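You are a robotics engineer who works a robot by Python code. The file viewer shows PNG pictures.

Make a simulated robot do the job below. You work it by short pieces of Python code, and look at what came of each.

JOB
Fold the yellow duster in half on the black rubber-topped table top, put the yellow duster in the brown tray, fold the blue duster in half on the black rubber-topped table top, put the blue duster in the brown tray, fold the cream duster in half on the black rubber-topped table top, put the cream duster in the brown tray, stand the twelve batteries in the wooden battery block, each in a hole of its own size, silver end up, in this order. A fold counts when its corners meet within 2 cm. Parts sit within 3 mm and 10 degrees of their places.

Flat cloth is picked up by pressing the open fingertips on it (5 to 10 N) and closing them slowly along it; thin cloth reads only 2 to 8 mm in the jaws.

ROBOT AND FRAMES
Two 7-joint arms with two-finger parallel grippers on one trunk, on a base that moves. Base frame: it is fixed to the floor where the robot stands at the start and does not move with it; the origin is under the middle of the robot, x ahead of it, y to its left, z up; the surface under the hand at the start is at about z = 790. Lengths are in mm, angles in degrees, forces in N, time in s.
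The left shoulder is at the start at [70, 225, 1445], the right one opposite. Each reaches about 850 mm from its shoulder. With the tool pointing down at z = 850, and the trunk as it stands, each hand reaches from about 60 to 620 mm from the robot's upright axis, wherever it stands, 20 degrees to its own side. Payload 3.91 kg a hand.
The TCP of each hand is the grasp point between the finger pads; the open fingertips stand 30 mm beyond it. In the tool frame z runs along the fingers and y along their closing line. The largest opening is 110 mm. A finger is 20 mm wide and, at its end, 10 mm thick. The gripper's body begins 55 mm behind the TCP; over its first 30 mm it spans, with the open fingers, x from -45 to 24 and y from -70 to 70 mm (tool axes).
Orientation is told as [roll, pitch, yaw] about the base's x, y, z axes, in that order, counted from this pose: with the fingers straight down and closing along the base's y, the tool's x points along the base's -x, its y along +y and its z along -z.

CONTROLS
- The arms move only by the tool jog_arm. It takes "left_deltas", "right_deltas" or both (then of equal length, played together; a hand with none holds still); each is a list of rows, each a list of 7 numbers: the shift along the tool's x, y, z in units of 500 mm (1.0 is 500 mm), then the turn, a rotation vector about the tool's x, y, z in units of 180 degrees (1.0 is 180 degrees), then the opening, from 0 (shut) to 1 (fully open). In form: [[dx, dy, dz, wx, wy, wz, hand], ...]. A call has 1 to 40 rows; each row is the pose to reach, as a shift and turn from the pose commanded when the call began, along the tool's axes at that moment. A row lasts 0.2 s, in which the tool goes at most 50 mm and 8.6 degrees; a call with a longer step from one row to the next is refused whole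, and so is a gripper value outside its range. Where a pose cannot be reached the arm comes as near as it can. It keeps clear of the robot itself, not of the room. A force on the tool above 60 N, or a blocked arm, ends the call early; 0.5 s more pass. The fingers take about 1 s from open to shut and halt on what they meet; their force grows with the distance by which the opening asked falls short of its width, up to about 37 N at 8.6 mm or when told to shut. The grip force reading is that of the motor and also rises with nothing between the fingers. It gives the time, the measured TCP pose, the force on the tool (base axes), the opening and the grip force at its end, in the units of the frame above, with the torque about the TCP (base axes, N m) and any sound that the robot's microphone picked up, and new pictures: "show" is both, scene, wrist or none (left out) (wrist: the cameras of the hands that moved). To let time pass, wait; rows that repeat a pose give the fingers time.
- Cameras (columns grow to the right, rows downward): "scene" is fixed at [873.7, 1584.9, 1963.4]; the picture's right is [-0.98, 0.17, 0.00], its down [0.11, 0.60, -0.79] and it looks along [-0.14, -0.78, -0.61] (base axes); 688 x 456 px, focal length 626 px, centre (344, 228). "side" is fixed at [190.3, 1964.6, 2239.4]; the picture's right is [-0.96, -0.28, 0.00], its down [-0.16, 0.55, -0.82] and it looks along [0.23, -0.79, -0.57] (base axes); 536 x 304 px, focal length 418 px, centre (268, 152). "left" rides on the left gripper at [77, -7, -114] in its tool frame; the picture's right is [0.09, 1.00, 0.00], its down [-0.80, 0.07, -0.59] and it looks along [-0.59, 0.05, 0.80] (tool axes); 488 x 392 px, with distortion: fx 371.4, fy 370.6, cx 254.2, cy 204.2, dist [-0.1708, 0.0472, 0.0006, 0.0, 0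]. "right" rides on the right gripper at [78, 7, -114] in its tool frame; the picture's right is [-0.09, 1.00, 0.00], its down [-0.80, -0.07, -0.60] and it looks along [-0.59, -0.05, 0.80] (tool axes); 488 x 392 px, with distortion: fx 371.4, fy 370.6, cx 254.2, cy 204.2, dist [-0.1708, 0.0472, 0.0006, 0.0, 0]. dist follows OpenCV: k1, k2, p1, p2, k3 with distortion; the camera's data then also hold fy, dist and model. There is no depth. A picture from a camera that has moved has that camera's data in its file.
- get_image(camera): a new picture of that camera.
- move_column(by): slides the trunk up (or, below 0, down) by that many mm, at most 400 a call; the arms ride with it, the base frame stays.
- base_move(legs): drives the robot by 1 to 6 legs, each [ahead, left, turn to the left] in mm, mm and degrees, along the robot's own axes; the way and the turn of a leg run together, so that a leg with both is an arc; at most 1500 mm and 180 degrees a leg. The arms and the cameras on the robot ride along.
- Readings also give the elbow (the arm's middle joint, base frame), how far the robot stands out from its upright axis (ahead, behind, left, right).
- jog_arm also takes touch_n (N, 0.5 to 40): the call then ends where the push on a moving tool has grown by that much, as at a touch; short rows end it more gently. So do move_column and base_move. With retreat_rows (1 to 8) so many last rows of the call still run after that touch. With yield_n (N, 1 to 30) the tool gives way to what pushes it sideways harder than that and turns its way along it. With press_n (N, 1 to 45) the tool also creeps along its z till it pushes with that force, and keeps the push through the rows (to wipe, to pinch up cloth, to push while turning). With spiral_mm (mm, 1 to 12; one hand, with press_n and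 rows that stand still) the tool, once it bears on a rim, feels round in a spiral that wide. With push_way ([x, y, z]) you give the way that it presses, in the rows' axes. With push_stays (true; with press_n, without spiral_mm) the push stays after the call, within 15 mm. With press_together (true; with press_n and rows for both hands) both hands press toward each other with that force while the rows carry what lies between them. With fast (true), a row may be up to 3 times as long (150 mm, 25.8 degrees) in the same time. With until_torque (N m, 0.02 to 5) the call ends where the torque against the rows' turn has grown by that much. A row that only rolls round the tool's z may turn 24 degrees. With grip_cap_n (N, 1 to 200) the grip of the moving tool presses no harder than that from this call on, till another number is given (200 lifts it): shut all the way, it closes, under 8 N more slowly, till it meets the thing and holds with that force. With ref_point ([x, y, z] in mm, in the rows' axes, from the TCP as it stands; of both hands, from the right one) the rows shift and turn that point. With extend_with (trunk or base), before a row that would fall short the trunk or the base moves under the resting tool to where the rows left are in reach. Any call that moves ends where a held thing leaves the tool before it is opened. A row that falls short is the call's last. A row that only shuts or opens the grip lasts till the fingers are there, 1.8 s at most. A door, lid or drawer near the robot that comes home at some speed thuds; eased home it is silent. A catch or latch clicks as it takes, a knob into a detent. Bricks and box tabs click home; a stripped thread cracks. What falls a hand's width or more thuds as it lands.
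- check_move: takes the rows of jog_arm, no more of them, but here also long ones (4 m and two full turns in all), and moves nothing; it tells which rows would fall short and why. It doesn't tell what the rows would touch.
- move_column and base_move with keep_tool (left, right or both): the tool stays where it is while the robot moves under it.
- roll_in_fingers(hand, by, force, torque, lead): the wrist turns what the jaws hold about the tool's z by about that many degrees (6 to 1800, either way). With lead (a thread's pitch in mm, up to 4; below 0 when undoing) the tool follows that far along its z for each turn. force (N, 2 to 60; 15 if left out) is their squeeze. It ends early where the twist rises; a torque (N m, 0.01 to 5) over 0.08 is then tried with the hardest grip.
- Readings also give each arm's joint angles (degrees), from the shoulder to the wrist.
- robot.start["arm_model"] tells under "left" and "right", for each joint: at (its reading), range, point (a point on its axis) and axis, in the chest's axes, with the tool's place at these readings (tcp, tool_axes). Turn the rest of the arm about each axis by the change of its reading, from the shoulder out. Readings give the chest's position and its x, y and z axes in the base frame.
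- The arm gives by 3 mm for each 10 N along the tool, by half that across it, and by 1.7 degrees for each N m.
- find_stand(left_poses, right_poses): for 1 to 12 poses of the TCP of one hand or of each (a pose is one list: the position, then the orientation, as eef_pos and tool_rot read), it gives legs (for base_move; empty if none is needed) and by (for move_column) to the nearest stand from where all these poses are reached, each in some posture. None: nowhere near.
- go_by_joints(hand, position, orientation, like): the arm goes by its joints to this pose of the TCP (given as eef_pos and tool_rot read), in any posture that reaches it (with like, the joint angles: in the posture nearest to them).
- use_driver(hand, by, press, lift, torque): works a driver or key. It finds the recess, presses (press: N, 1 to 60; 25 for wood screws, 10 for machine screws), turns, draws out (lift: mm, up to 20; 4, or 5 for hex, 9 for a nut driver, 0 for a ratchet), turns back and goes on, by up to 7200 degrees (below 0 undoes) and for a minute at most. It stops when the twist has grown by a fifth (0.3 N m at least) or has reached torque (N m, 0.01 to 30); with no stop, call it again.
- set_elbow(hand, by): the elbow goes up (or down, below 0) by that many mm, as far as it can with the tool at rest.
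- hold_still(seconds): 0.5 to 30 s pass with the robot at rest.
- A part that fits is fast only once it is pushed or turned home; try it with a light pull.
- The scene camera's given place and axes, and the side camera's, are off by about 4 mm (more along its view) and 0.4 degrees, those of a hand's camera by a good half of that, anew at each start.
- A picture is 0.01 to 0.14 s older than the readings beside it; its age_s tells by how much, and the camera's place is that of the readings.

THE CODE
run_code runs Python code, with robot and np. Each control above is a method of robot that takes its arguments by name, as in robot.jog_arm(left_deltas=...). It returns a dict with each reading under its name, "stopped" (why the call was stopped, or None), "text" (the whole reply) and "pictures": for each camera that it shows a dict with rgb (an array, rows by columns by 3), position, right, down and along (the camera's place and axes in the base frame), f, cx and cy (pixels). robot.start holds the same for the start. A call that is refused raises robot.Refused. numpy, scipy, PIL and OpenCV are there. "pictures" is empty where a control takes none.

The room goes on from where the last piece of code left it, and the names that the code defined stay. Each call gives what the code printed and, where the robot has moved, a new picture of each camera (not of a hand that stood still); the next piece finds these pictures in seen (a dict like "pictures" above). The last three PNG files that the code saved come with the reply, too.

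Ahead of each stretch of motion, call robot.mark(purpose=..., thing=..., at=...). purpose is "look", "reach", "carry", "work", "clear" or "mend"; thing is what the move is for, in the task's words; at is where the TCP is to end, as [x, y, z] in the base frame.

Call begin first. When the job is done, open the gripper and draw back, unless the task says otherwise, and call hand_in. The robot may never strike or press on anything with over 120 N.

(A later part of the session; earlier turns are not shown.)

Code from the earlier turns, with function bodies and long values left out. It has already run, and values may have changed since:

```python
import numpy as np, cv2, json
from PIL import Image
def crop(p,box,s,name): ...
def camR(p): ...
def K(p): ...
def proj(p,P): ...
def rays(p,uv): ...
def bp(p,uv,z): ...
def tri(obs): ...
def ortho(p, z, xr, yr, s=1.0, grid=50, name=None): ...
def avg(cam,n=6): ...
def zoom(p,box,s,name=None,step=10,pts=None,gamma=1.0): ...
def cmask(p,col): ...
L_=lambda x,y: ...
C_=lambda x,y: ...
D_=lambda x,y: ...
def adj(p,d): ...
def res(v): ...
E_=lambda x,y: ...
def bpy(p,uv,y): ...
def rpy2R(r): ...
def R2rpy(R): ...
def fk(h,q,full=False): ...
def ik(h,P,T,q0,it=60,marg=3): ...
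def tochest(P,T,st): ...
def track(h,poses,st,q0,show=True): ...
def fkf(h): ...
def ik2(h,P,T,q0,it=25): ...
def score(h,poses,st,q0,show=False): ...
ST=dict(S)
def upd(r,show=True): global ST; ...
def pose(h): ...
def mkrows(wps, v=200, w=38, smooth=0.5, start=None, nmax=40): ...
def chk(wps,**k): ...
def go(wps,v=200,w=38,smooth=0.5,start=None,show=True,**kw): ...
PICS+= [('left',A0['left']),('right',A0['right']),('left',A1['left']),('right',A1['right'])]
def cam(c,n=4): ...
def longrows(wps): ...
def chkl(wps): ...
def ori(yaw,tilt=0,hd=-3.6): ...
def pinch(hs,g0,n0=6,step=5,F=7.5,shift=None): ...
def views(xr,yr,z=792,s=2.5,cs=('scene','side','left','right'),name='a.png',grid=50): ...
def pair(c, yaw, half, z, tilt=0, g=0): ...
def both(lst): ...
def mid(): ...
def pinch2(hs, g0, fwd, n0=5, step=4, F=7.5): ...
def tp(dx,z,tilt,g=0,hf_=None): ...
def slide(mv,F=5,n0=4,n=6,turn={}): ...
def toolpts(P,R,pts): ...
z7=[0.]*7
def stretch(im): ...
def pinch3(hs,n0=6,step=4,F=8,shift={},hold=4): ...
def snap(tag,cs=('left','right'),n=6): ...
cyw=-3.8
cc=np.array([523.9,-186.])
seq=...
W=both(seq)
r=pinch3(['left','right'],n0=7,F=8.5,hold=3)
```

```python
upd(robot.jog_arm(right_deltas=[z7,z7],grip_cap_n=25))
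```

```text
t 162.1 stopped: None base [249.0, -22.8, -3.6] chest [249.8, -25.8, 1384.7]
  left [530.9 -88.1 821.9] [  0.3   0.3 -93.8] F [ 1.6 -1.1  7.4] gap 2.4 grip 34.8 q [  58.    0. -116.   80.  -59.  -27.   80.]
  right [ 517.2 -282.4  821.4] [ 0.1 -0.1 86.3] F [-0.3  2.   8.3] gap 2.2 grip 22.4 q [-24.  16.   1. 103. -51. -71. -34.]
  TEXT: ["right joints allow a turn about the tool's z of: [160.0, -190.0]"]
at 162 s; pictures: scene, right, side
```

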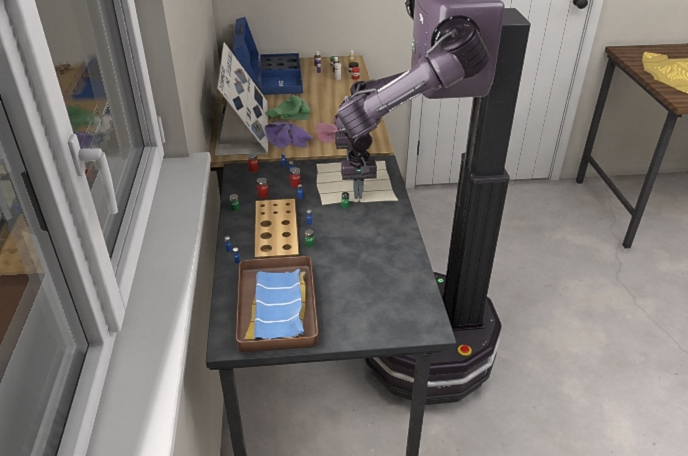

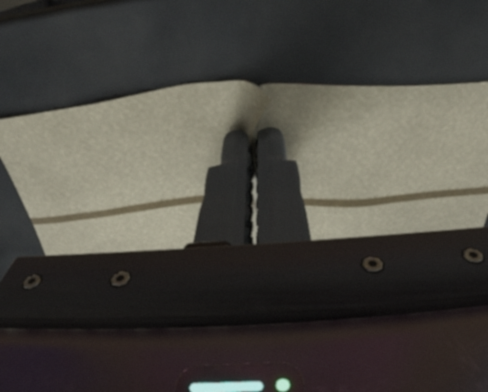

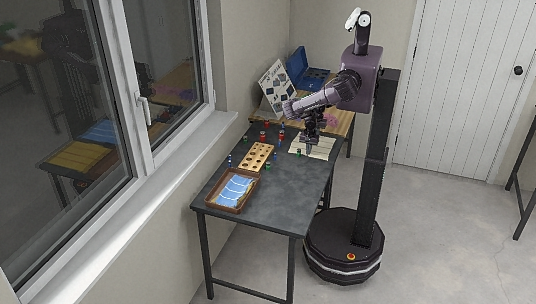

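```python
c,yw_,hf=mid(); print(c,yw_,hf)
W=both([pair(c[:2]+[0,-2],cyw,hf,845),pair(c[:2]+[-14,-12],cyw,hf,885),pair(c[:2]+[-46,-8],cyw,hf,968)])
r=chk(W,v=90)
if 'every row' in r['text']:
    robot.mark(purpose='work',thing='cream duster',at=list(map(float,W['left'][-1][0])))
    go(W,v=[60,90,100])
    V={c:cam(c,6) for c in ['scene','side','left','right']}
    a=zoom(V['left'],(180,0,340,160),4,None,20,gamma=0.8); b=zoom(V['right'],(180,0,340,160),4,None,20,gamma=0.7)
    Image.fromarray(np.hstack([a,b])).save('a.png')
```

```text
[ 524.05 -185.25  821.65] -4.0332229803272135 97.39119570063815
rows 12 check: every row is in reach
t 165.9 stopped: None base [249.0, -22.8, -3.6] chest [250.4, -25.8, 1384.6]
  left [484.9 -94.6 965.4] [ -0.4  -0.1 -93.9] F [ 2.4  0.  -0.8] gap 2.4 grip 35.2 q [  79.   -3. -113.  108.  -72.  -17.  110.]
  right [ 471.5 -289.8  964.5] [ 0.  -0.1 86.1] F [ 2.1  3.7 -0.7] gap 2.2 grip 22.2 q [-42.  -9.   9. 137.  -8. -94. -94.]
  TEXT: ["left joints allow a turn about the tool's z of: [180.0, -60.0]", "right joints allow a turn about the tool's z of: [300.0, 0.0]"]
at 167 s; pictures: scene, right, left, side, a.png
```

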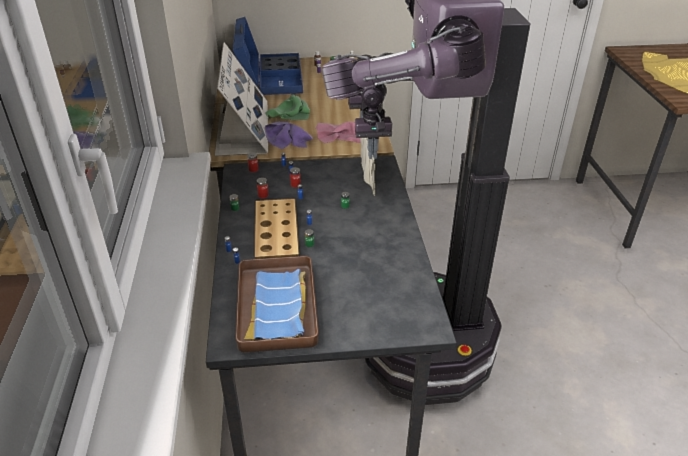

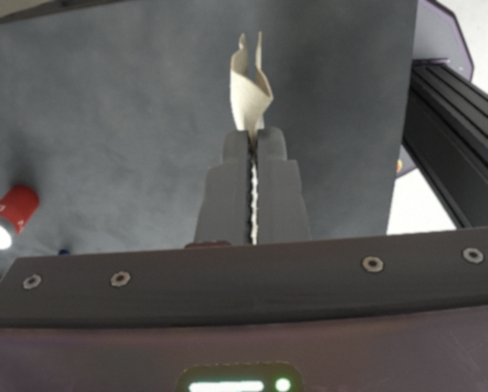

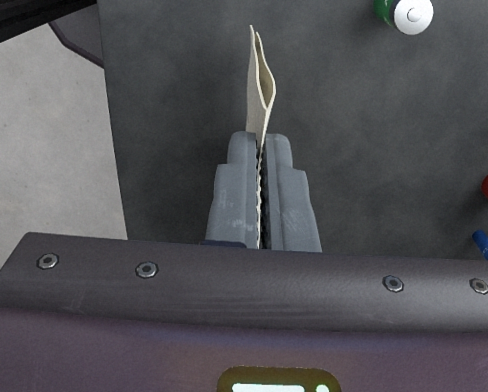

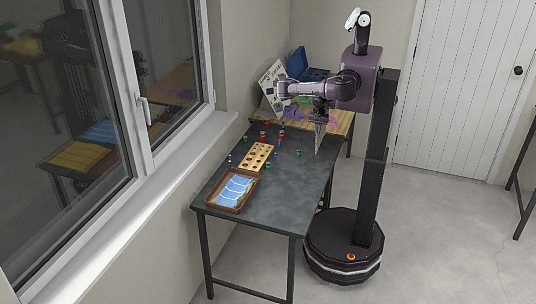

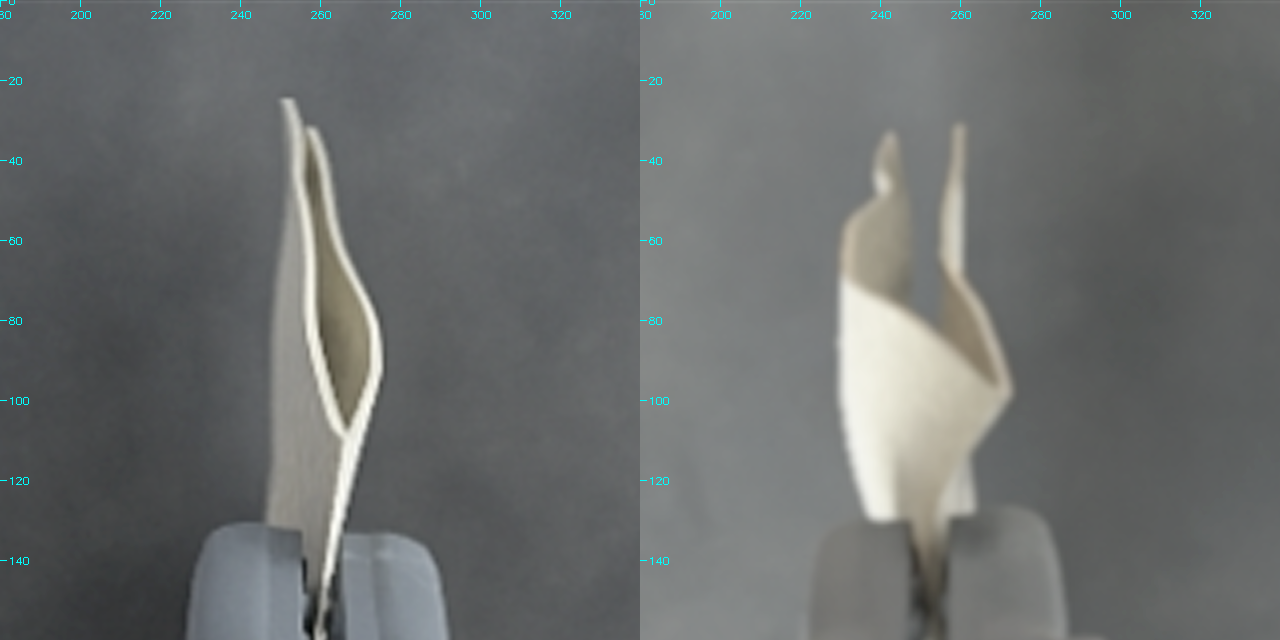

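```python
robot.mark(purpose='work',thing='cream duster',at=[655,225,827])
upd(robot.base_move(legs=[[3,300,0]]))
c,yw_,hf=mid(); print(c,yw_,hf)
cyw=yw_; cf=np.array([np.cos(np.radians(cyw)),np.sin(np.radians(cyw))]); cl=np.array([-cf[1],cf[0]])
W=both([pair(c[:2]+cf*dx+cl*dy,cyw,hf,z) for dx,dy,z in [(4,28,962),(33,30,945),(58,30,926),(98,30,885),(138,30,842),(148,30,827)]])
vv=[80,80,90,100,100,60]
r=chk(W,v=vv)
if 'every row' in r['text'] and ST['stopped'] is None:
    go(W,v=vv)
    V=views((460,740),(-40,300),s=2)
```

```text
t 170.7 stopped: None base [272.9, 277.1, -3.5] chest [272.1, 277.1, 1385.5]
  left [507.1 208.6 965.4] [ -0.4  -0.3 -93.7] F [1.1 0.1 1. ] gap 2.4 grip 34.6 q [  78.   -3. -113.  107.  -72.  -17.  110.]
  right [494.2  12.8 965.1] [-0.1  0.  86.4] F [ 1.3  3.2 -0.8] gap 2.2 grip 22.3 q [-43.  -7.   7. 137.  -3. -93. -97.]
[500.65 110.7  965.25] -3.7694020432884763 98.11224439385738
rows 16 check: every row is in reach
t 174.5 stopped: None base [272.9, 277.1, -3.5] chest [272.5, 276.5, 1384.9]
  left [657.5 228.7 827.3] [  0.2   0.1 -93.7] F [1.8 1.5 3.5] gap 2.4 grip 34.7 q [  69.   -2. -124.   69.  -52.   -9.   74.]
  right [644.2  32.7 830.4] [-0.1  0.  86.3] F [-2.   3.6  9.1] gap 2.2 grip 22.1 q [-11.   1.  -0.  94.  -4. -82. -86.]
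  TEXT: ["left joints allow a turn about the tool's z of: [260.0, -240.0]", "right joints allow a turn about the tool's z of: [110.0, -200.0]"]
at 174 s; pictures: scene, right, left, side, a.png
```

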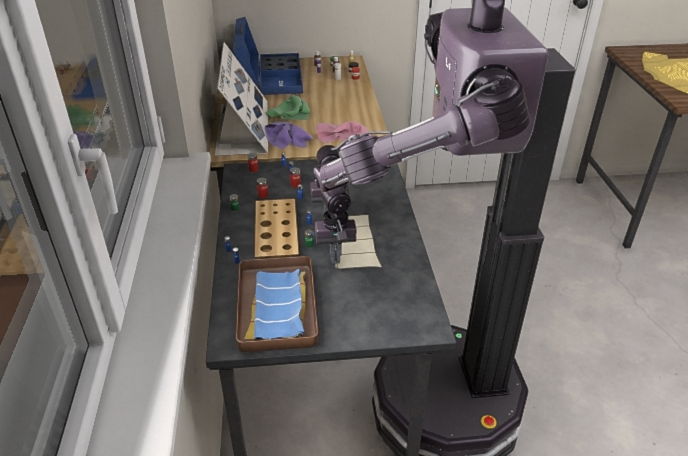

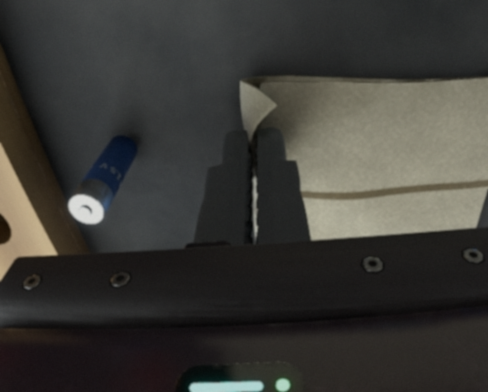

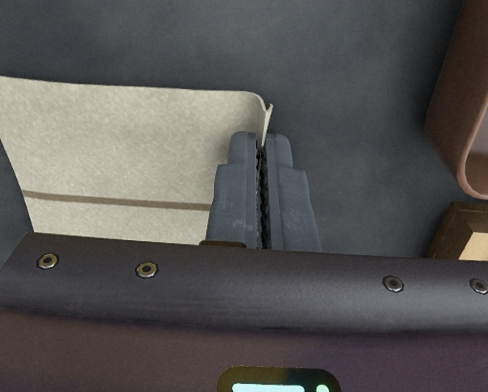

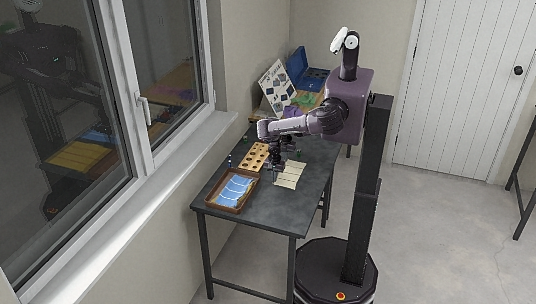

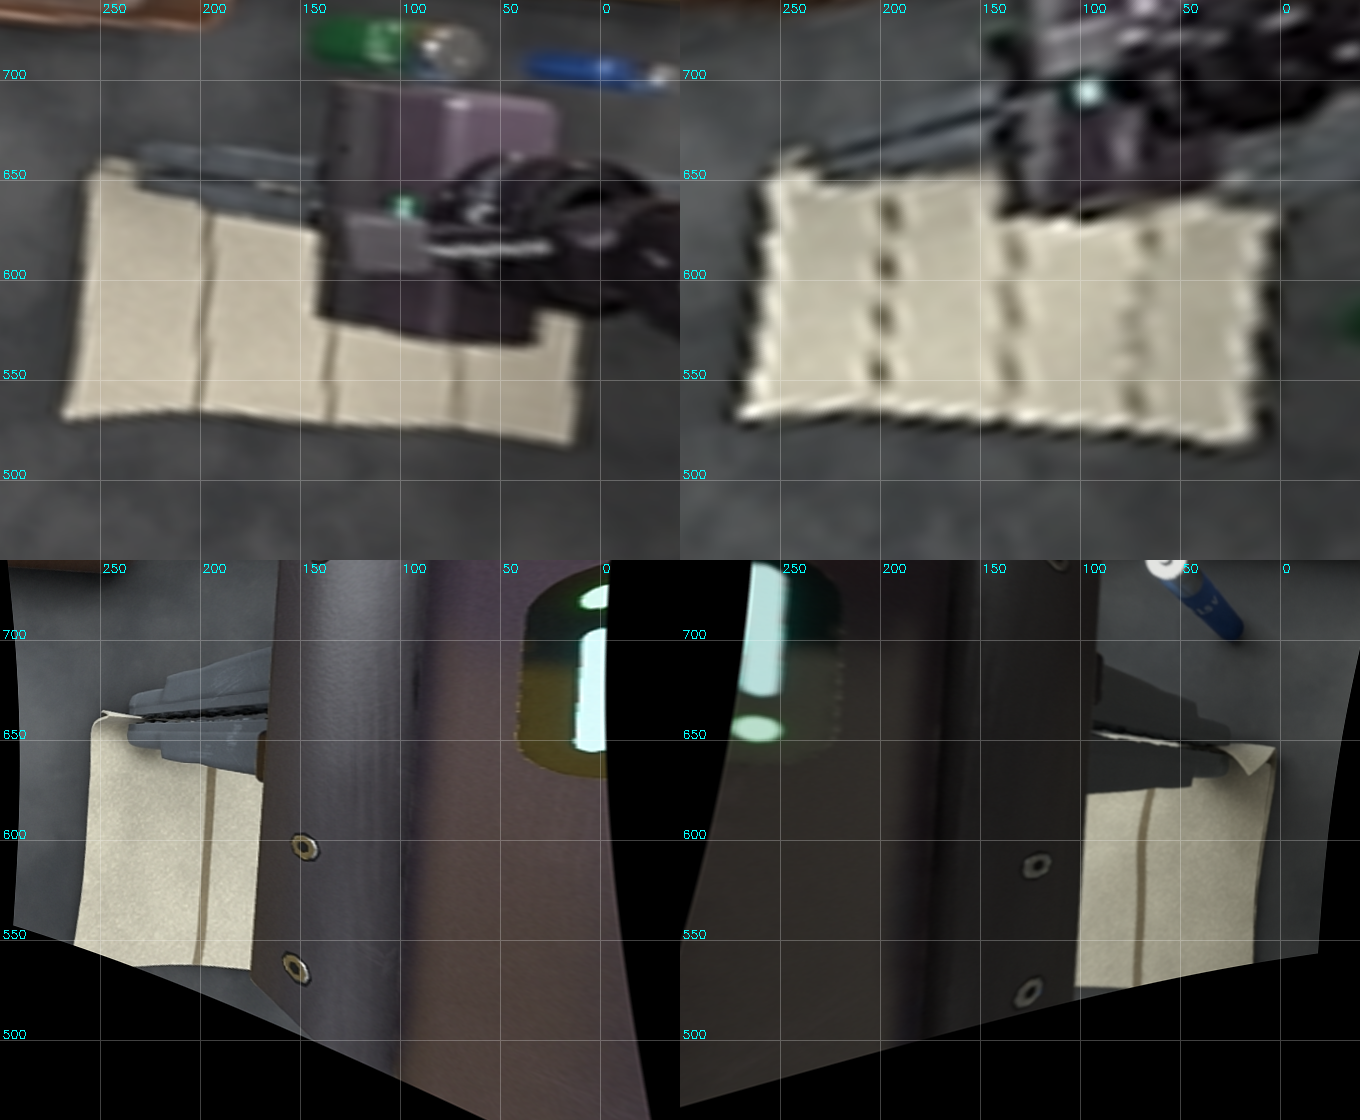

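```python
c,yw_,hf=mid()
robot.mark(purpose='clear',thing='cream duster',at=[548,230,850])
W=both([pair(c[:2]+cf*3,cyw,hf,833,0,34),pair(c[:2]+cf*3,cyw,hf,868,0,40),pair((560,138),-2.8,93,868,3,46),pair((544,139),-2.8,92,848,4,46)])
go(W,v=[10,70,130,70],smooth=0.3)
V=views((460,740),(-40,300),s=2)
def enh(im,lo,hi): return np.clip((im.astype(float).mean(2)-lo)/(hi-lo)*255,0,255).astype(np.uint8)
V['left']=cam('left',16); V['right']=cam('right',16)
a=ortho(V['left'],792,(505,605),(180,280),6.5,10); b=ortho(V['right'],792,(495,595),(0,100),6.5,10)
Image.fromarray(np.hstack([a,b])).save('b.png')
```

```text
t 178.7 stopped: None base [273.0, 277.1, -3.5] chest [272.5, 276.0, 1384.0]
  left [547.7 230.4 847.8] [  3.7   0.  -93.1] F [ 4.  -1.2  1. ] gap 46.5 grip 0.0 q [  68.   -0. -124.   91.  -57.  -27.   92.]
  right [539.2  46.7 844.6] [-3.9  0.  87.1] F [ 0.3  2.1 -0.4] gap 45.0 grip 0.1 q [-34.   4.  -3. 113.  -4. -75. -82.]
  TEXT: ["left joints allow a turn about the tool's z of: [280.0, -280.0]", "right joints allow a turn about the tool's z of: [70.0, -200.0]"]
at 179 s; pictures: scene, right, left, side, a.png, b.png
```

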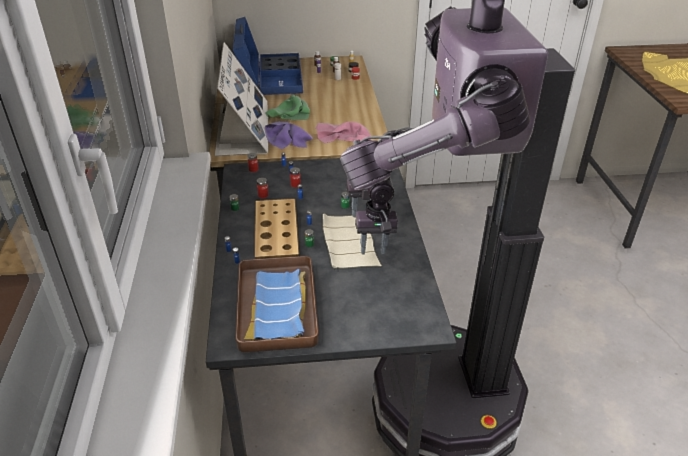

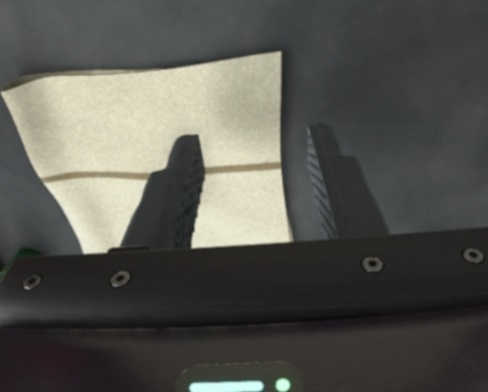

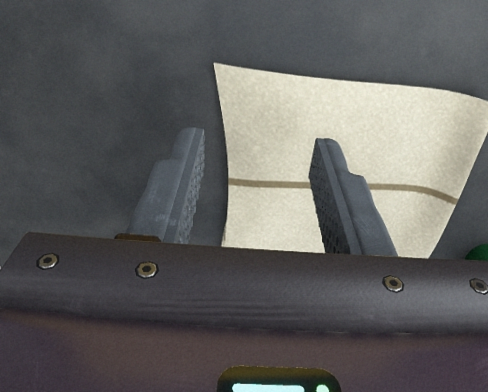

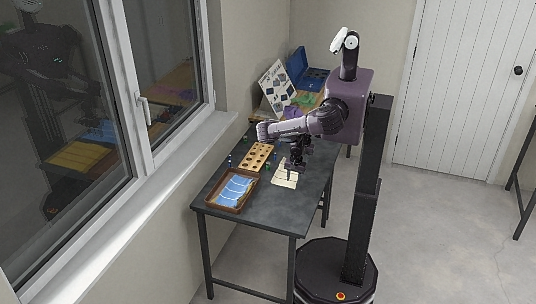

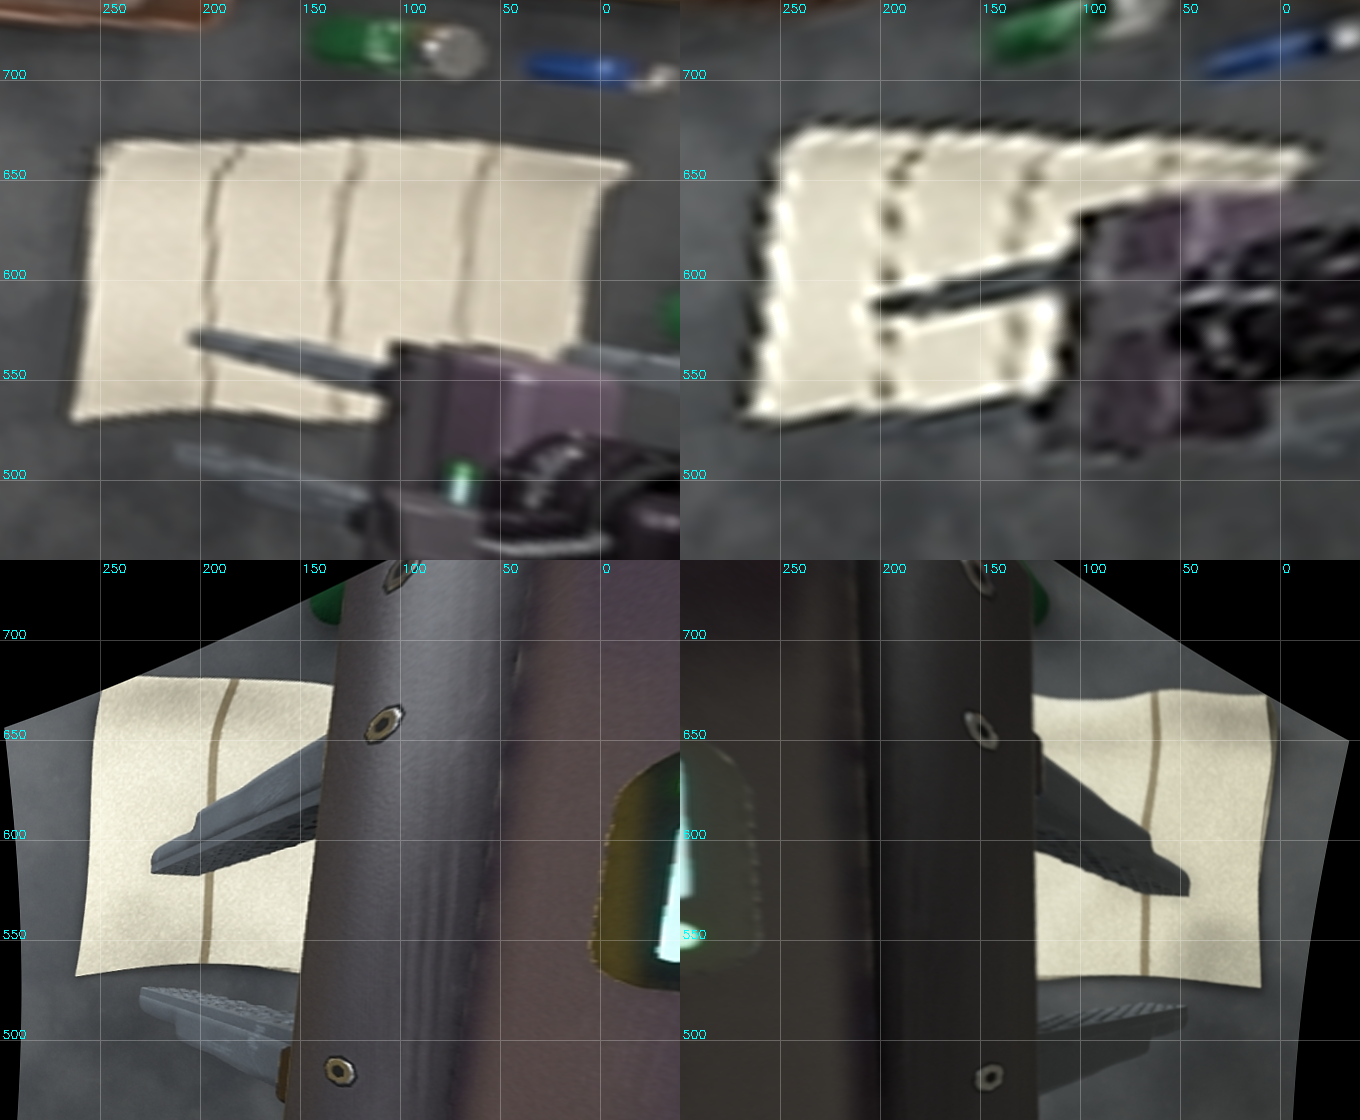

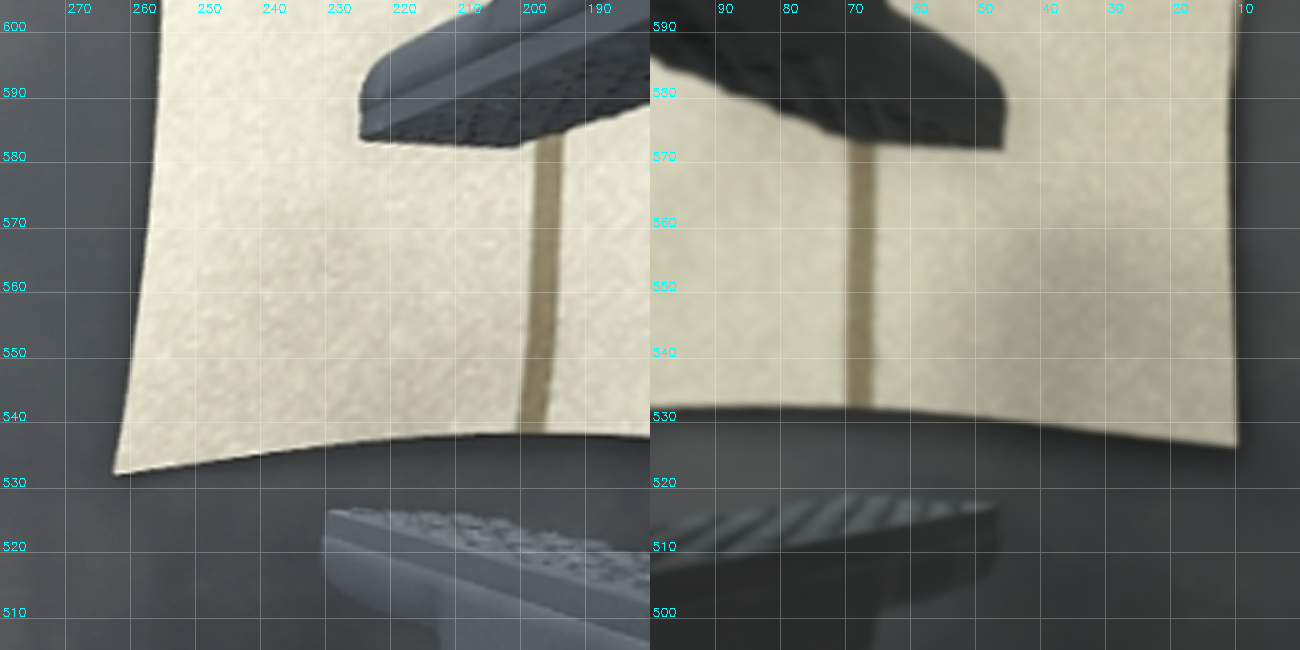

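```python
robot.mark(purpose='work',thing='cream duster',at=[605,227,823])
W=both([pair((580,137),-2.5,92,842,0,46),pair((584,137),-2.5,92,830,0,46)])
go(W,v=[80,50],smooth=0.3,show=False)
slide({'left':(16,-0.6),'right':(16,-0.6)},F=6,n0=4,n=7)
V=views((460,740),(-40,300),s=2)
a=ortho(V['left'],792,(515,615),(180,280),6.5,10); b=ortho(V['right'],792,(505,605),(0,100),6.5,10)
Image.fromarray(np.hstack([a,b])).save('b.png')
```

```text
t 183.2 stopped: None base [273.0, 277.1, -3.5] chest [271.5, 276.4, 1384.9]
  left [603.9 228.2 823. ] [ -0.1   0.2 -92.3] F [0.6 1.2 4.2] gap 45.4 grip 0.0 q [  67.   -1. -124.   77.  -53.  -16.   81.]
  right [595.2  44.7 822.2] [ 0.2  0.  87.5] F [-4.2  1.4  7.2] gap 45.0 grip 0.3 q [-20.   2.  -2. 100.  -6. -80. -82.]
  TEXT: ["left joints allow a turn about the tool's z of: [270.0, -260.0]", "right joints allow a turn about the tool's z of: [100.0, -200.0]"]
at 183 s; pictures: scene, right, left, side, a.png, b.png
```

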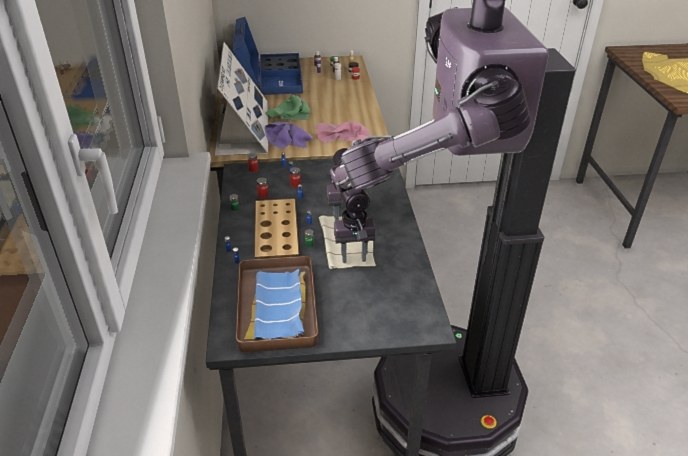

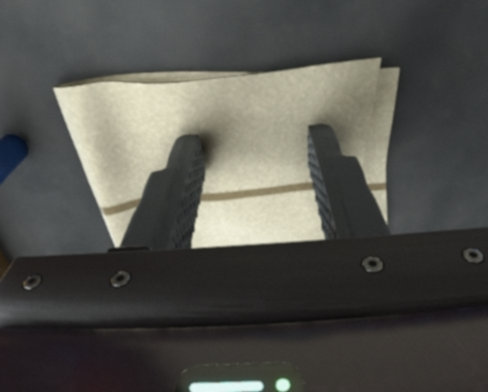

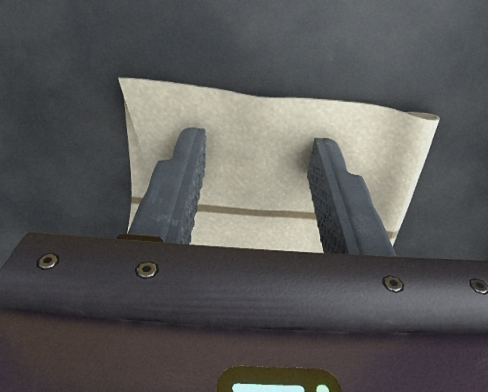

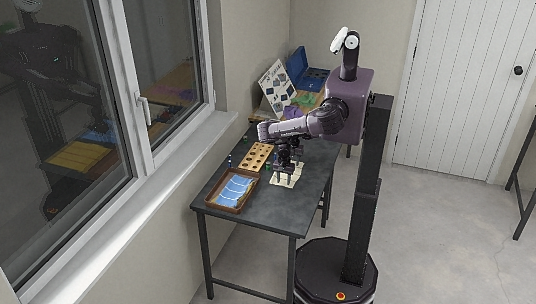

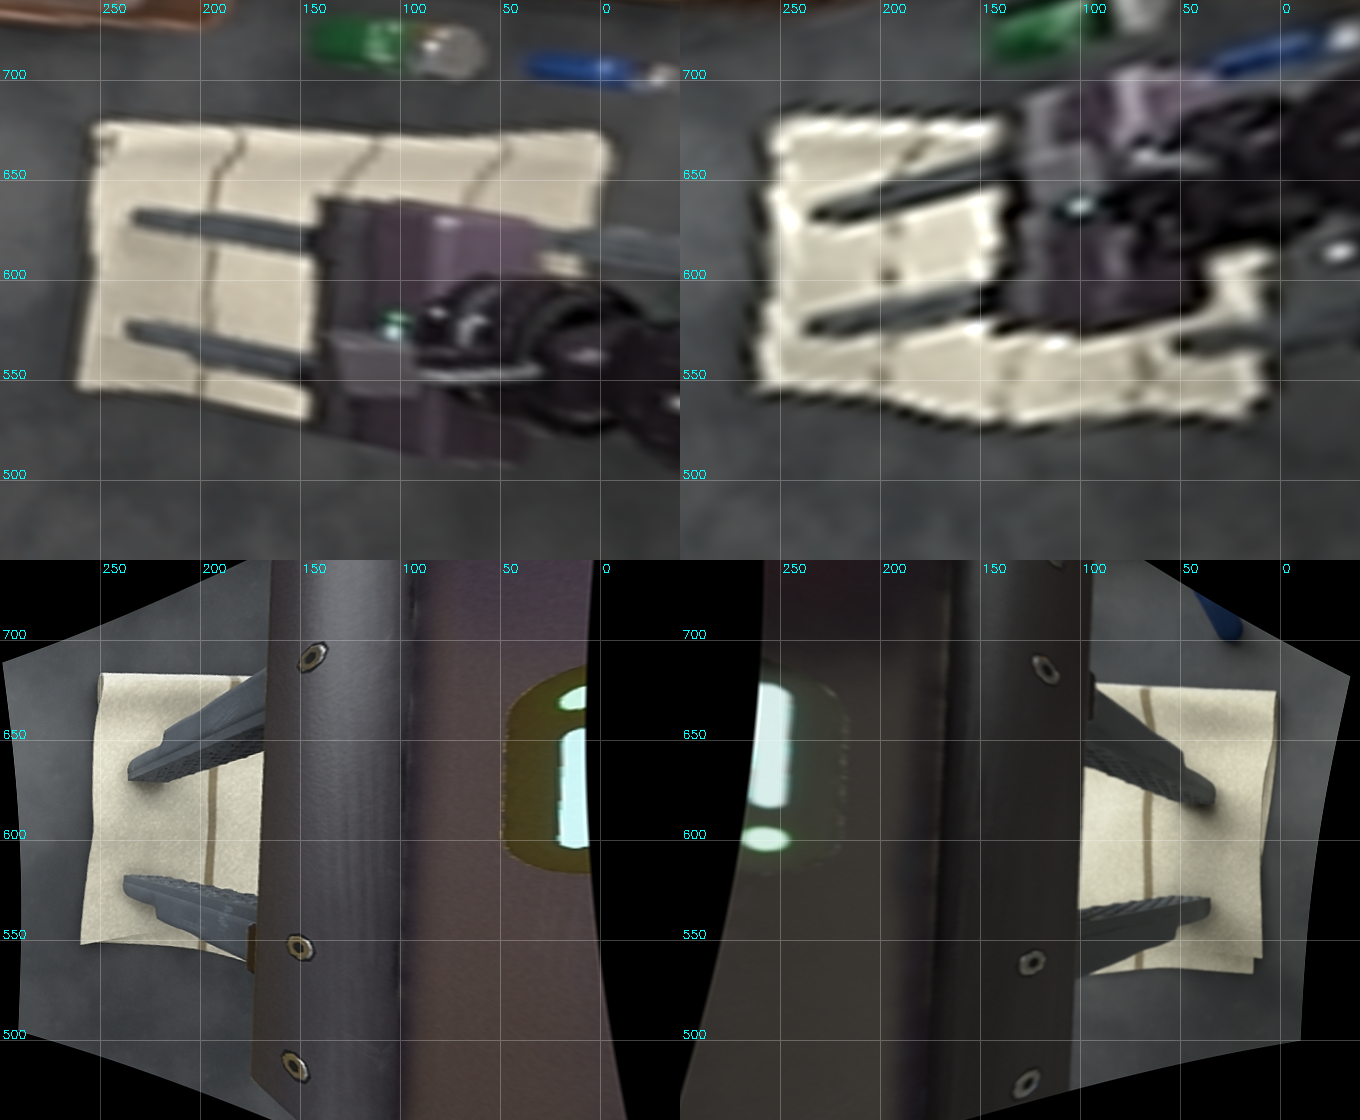

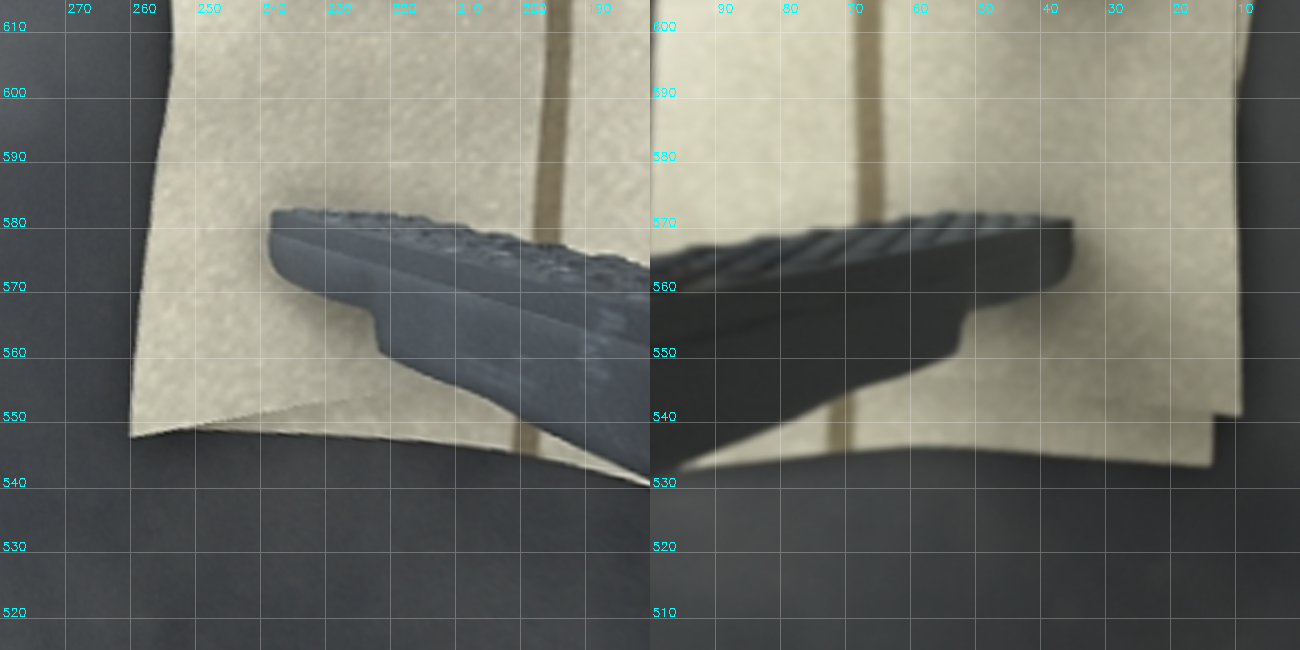

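```python
pl_,Rl=pose('left'); pr_,Rr=pose('right')
oL=ori(-93.3,4,-3.3); oR=ori(86.7,4,-3.3)
W={'left':[(pl_+[0,0,30],Rl,46),((561,228,858),oL,46),((561,228,841),oL,46)],'right':[(pr_+[0,0,30],Rr,46),((550.5,45,858),oR,46),((550.5,45,841),oR,46)]}
robot.mark(purpose='reach',thing='cream duster',at=[561,228,823])
go(W,v=[40,50,35],smooth=0.3)
V={c:cam(c,8) for c in ['left','right']}
a=ortho(V['left'],792,(515,615),(180,280),6.5,10); b=ortho(V['right'],792,(505,605),(0,100),6.5,10)
Image.fromarray(np.hstack([a,b])).save('b.png')
```

```text
t 186.2 stopped: None base [273.0, 277.1, -3.5] chest [272.5, 276.0, 1385.4]
  left [560.9 228.5 839.6] [  4.   -0.2 -93.2] F [ 1.1 -1.5  0.8] gap 45.4 grip 0.0 q [  67.   -0. -125.   88.  -54.  -26.   89.]
  right [551.3  45.  838.7] [-3.9 -0.3 86.7] F [ 0.6  2.1 -0.8] gap 45.0 grip 0.0 q [-31.   3.  -2. 110.  -6. -75. -81.]
  TEXT: ["left joints allow a turn about the tool's z of: [280.0, -270.0]", "right joints allow a turn about the tool's z of: [70.0, -200.0]"]
at 186 s; pictures: scene, right, left, side, b.png
```

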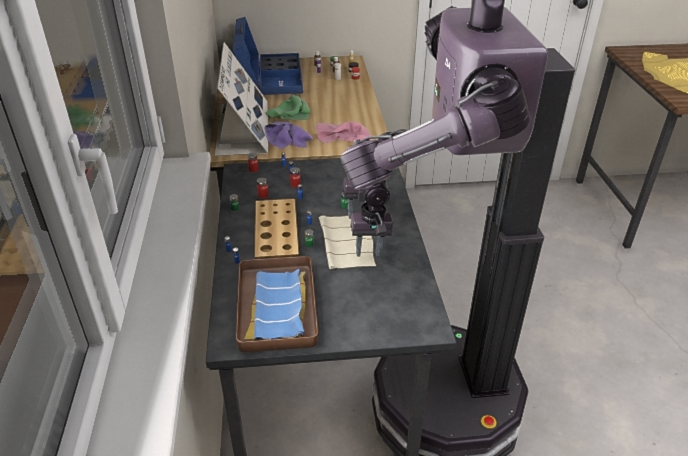

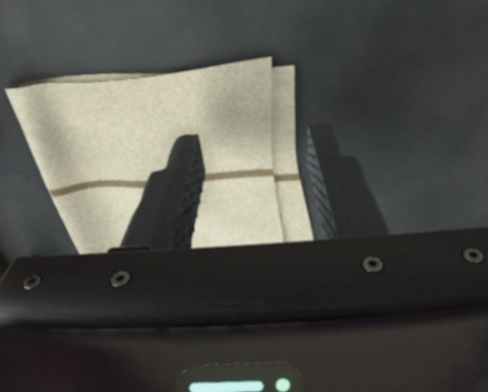

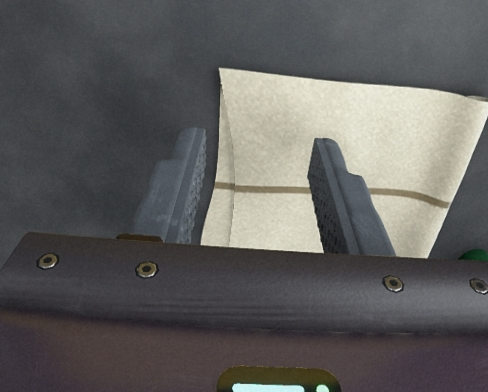

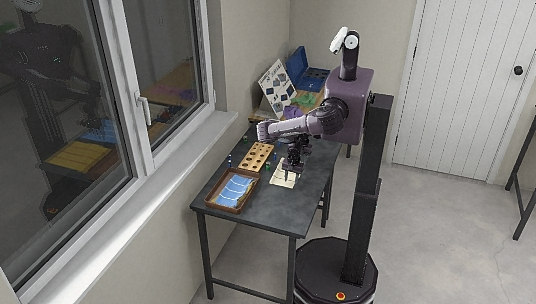

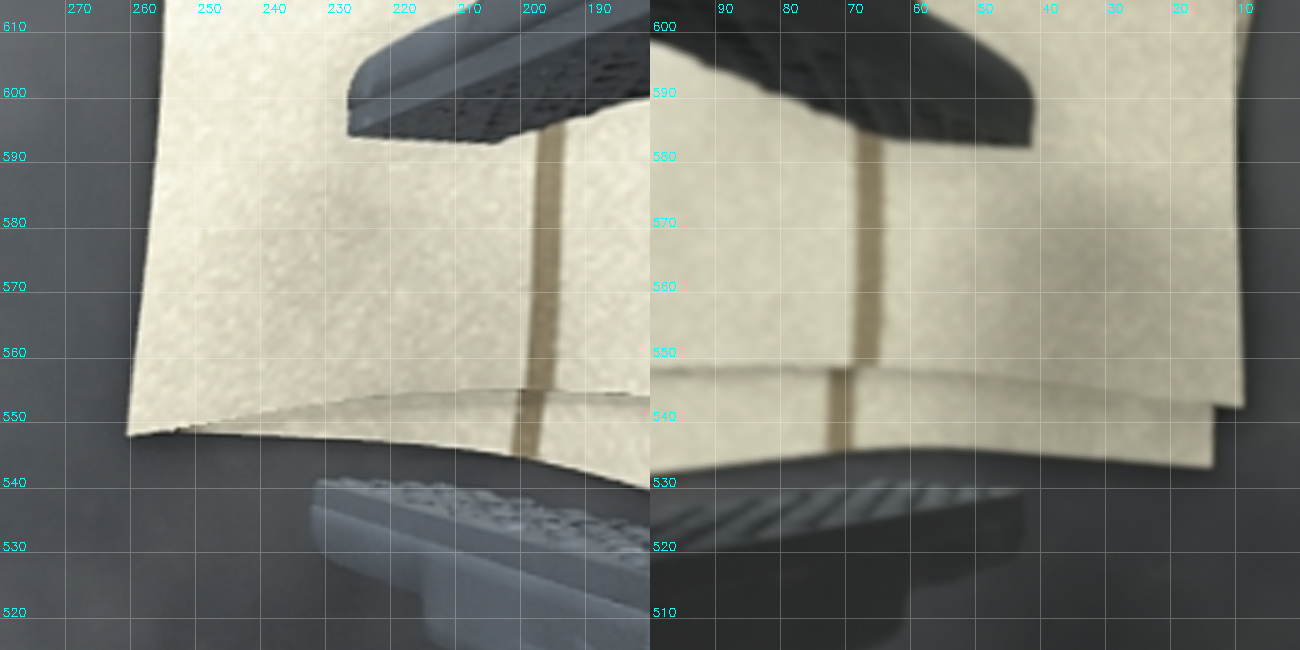

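```python
go({'left':[((561,228.5,827),oL,46)],'right':[((551,45,827),oR,46)]},v=30,smooth=0.2,show=False,grip_cap_n=200)
robot.mark(purpose='work',thing='cream duster',at=[582,227,823])
r=pinch3(['left','right'],F=7,shift={'left':(0.998,-0.058),'right':(0.998,-0.058)})
V=views((490,730),(-50,300),s=1.95)
a=zoom(V['left'],(170,40,400,250),3,None,20,gamma=1.2); b=zoom(V['right'],(110,40,340,250),3,None,20,gamma=1.0)
Image.fromarray(np.hstack([a,b])).save('b.png')
```

```text
t 191.1 stopped: None base [272.9, 277.1, -3.5] chest [270.1, 276.7, 1385.5]
  left [580.8 226.4 822.2] [  4.3  -0.2 -93.4] F [-3.  -1.2  4.7] gap 9.2 grip 36.8 q [  66.   -1. -125.   82.  -52.  -24.   84.]
  right [571.3  44.6 822.1] [-4.4  0.1 87. ] F [-5.9  4.   4.8] gap 4.2 grip 5.3 q [-26.   4.  -3. 104.  -6. -73. -80.]
  TEXT: ["left joints allow a turn about the tool's z of: [270.0, -260.0]", "right joints allow a turn about the tool's z of: [70.0, -200.0]"]
at 191 s; pictures: scene, right, left, side, a.png, b.png
```

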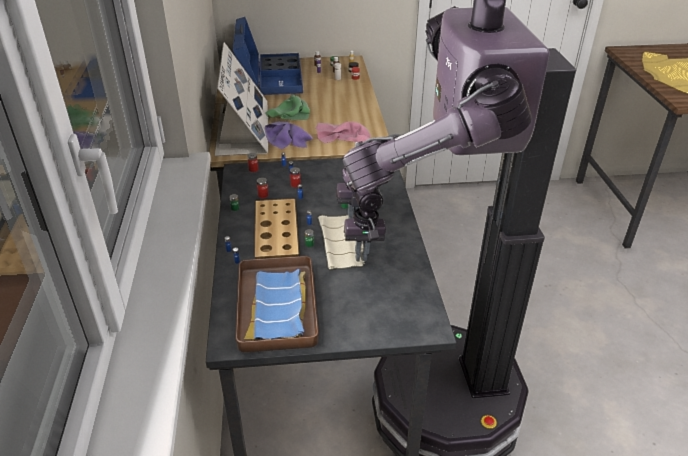

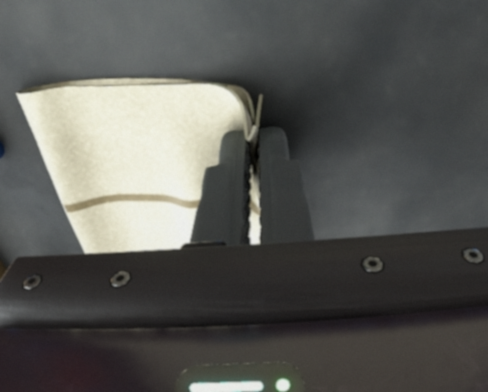

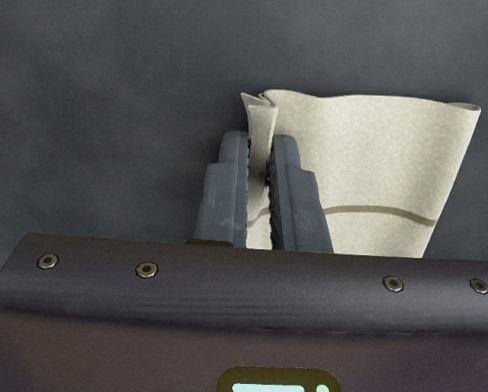

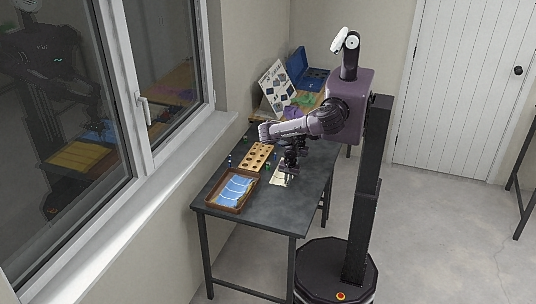

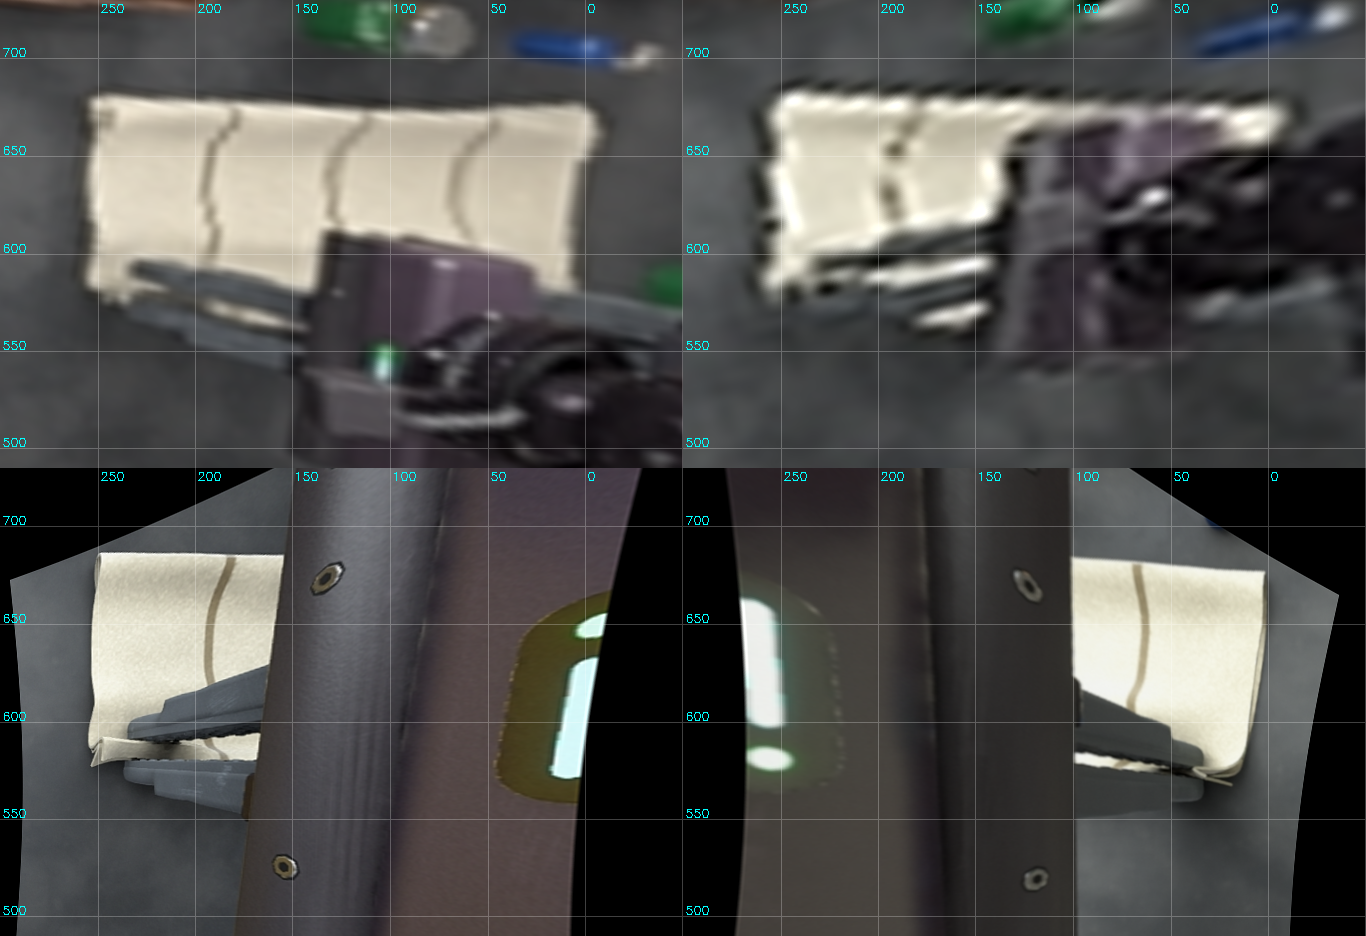

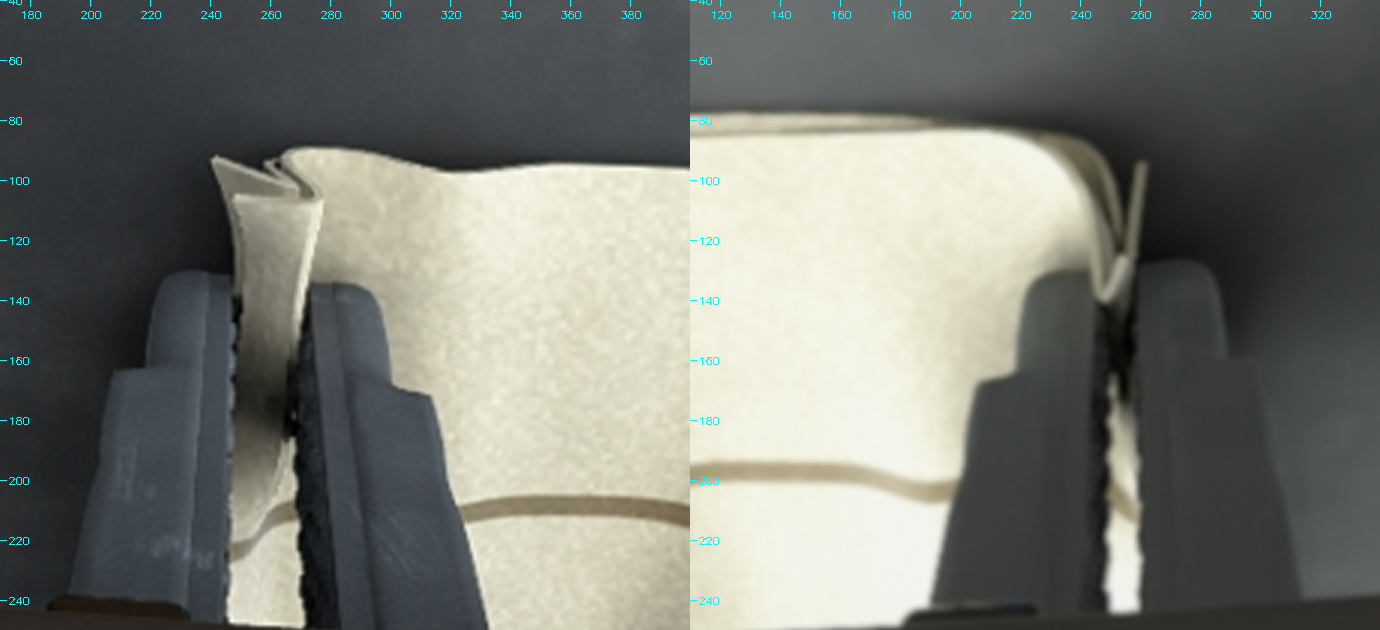

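```python
upd(robot.jog_arm(right_deltas=[z7],grip_cap_n=20))
c,yw_,hf=mid(); print(c,yw_,hf)
W=both([pair(c[:2]+[0,0],-3,hf,850,4),pair(c[:2]+[17,12],-3,hf,925,4),pair((625,215),-3,hf,978,6)])
r=chk(W,v=100)
if 'every row' in r['text']:
    robot.mark(purpose='carry',thing='cream duster',at=[815,467,843])
    go(W,v=[50,90,120])
    V={c:cam(c,6) for c in ['scene','side','left','right']}
    a=zoom(V['left'],(180,10,340,190),4,None,20,gamma=1); b=zoom(V['right'],(180,10,340,190),4,None,20,gamma=1)
    Image.fromarray(np.hstack([a,b])).save('a.png')
```

```text
t 192.3 stopped: None base [273.0, 277.1, -3.5] chest [270.1, 276.8, 1385.5]
  left [580.8 226.4 822.1] [  4.3  -0.2 -93.4] F [-2.6 -1.9  6.7] gap 9.2 grip 37.3 q [  66.   -1. -125.   82.  -52.  -24.   84.]
  right [571.8  44.8 822.1] [-4.2  0.1 86.6] F [-3.4  3.   6.1] gap 3.3 grip 20.0 q [-26.   4.  -3. 104.  -6. -73. -80.]
  TEXT: ["right joints allow a turn about the tool's z of: [70.0, -200.0]"]
[576.3 135.6 822.1] -2.8372271867489323 90.91144042418425
rows 13 check: every row is in reach
t 196.1 stopped: None base [273.0, 277.1, -3.5] chest [273.5, 276.9, 1384.8]
  left [632.  306.5 976.2] [  5.9   0.3 -93.2] F [-0.1 -0.8  0. ] gap 4.0 grip 36.4 q [  86.   20. -116.  111.  -66.  -19.   90.]
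  right [621.3 124.1 975.4] [-5.8  0.1 87.2] F [ 0.7  2.6 -1.7] gap 3.1 grip 18.9 q [-16.   6. -17. 122.  -7. -99. -66.]
  TEXT: ["left joints allow a turn about the tool's z of: [280.0, -90.0]", "right joints allow a turn about the tool's z of: [40.0, -130.0]"]
at 196 s; pictures: scene, right, left, side, a.png
```

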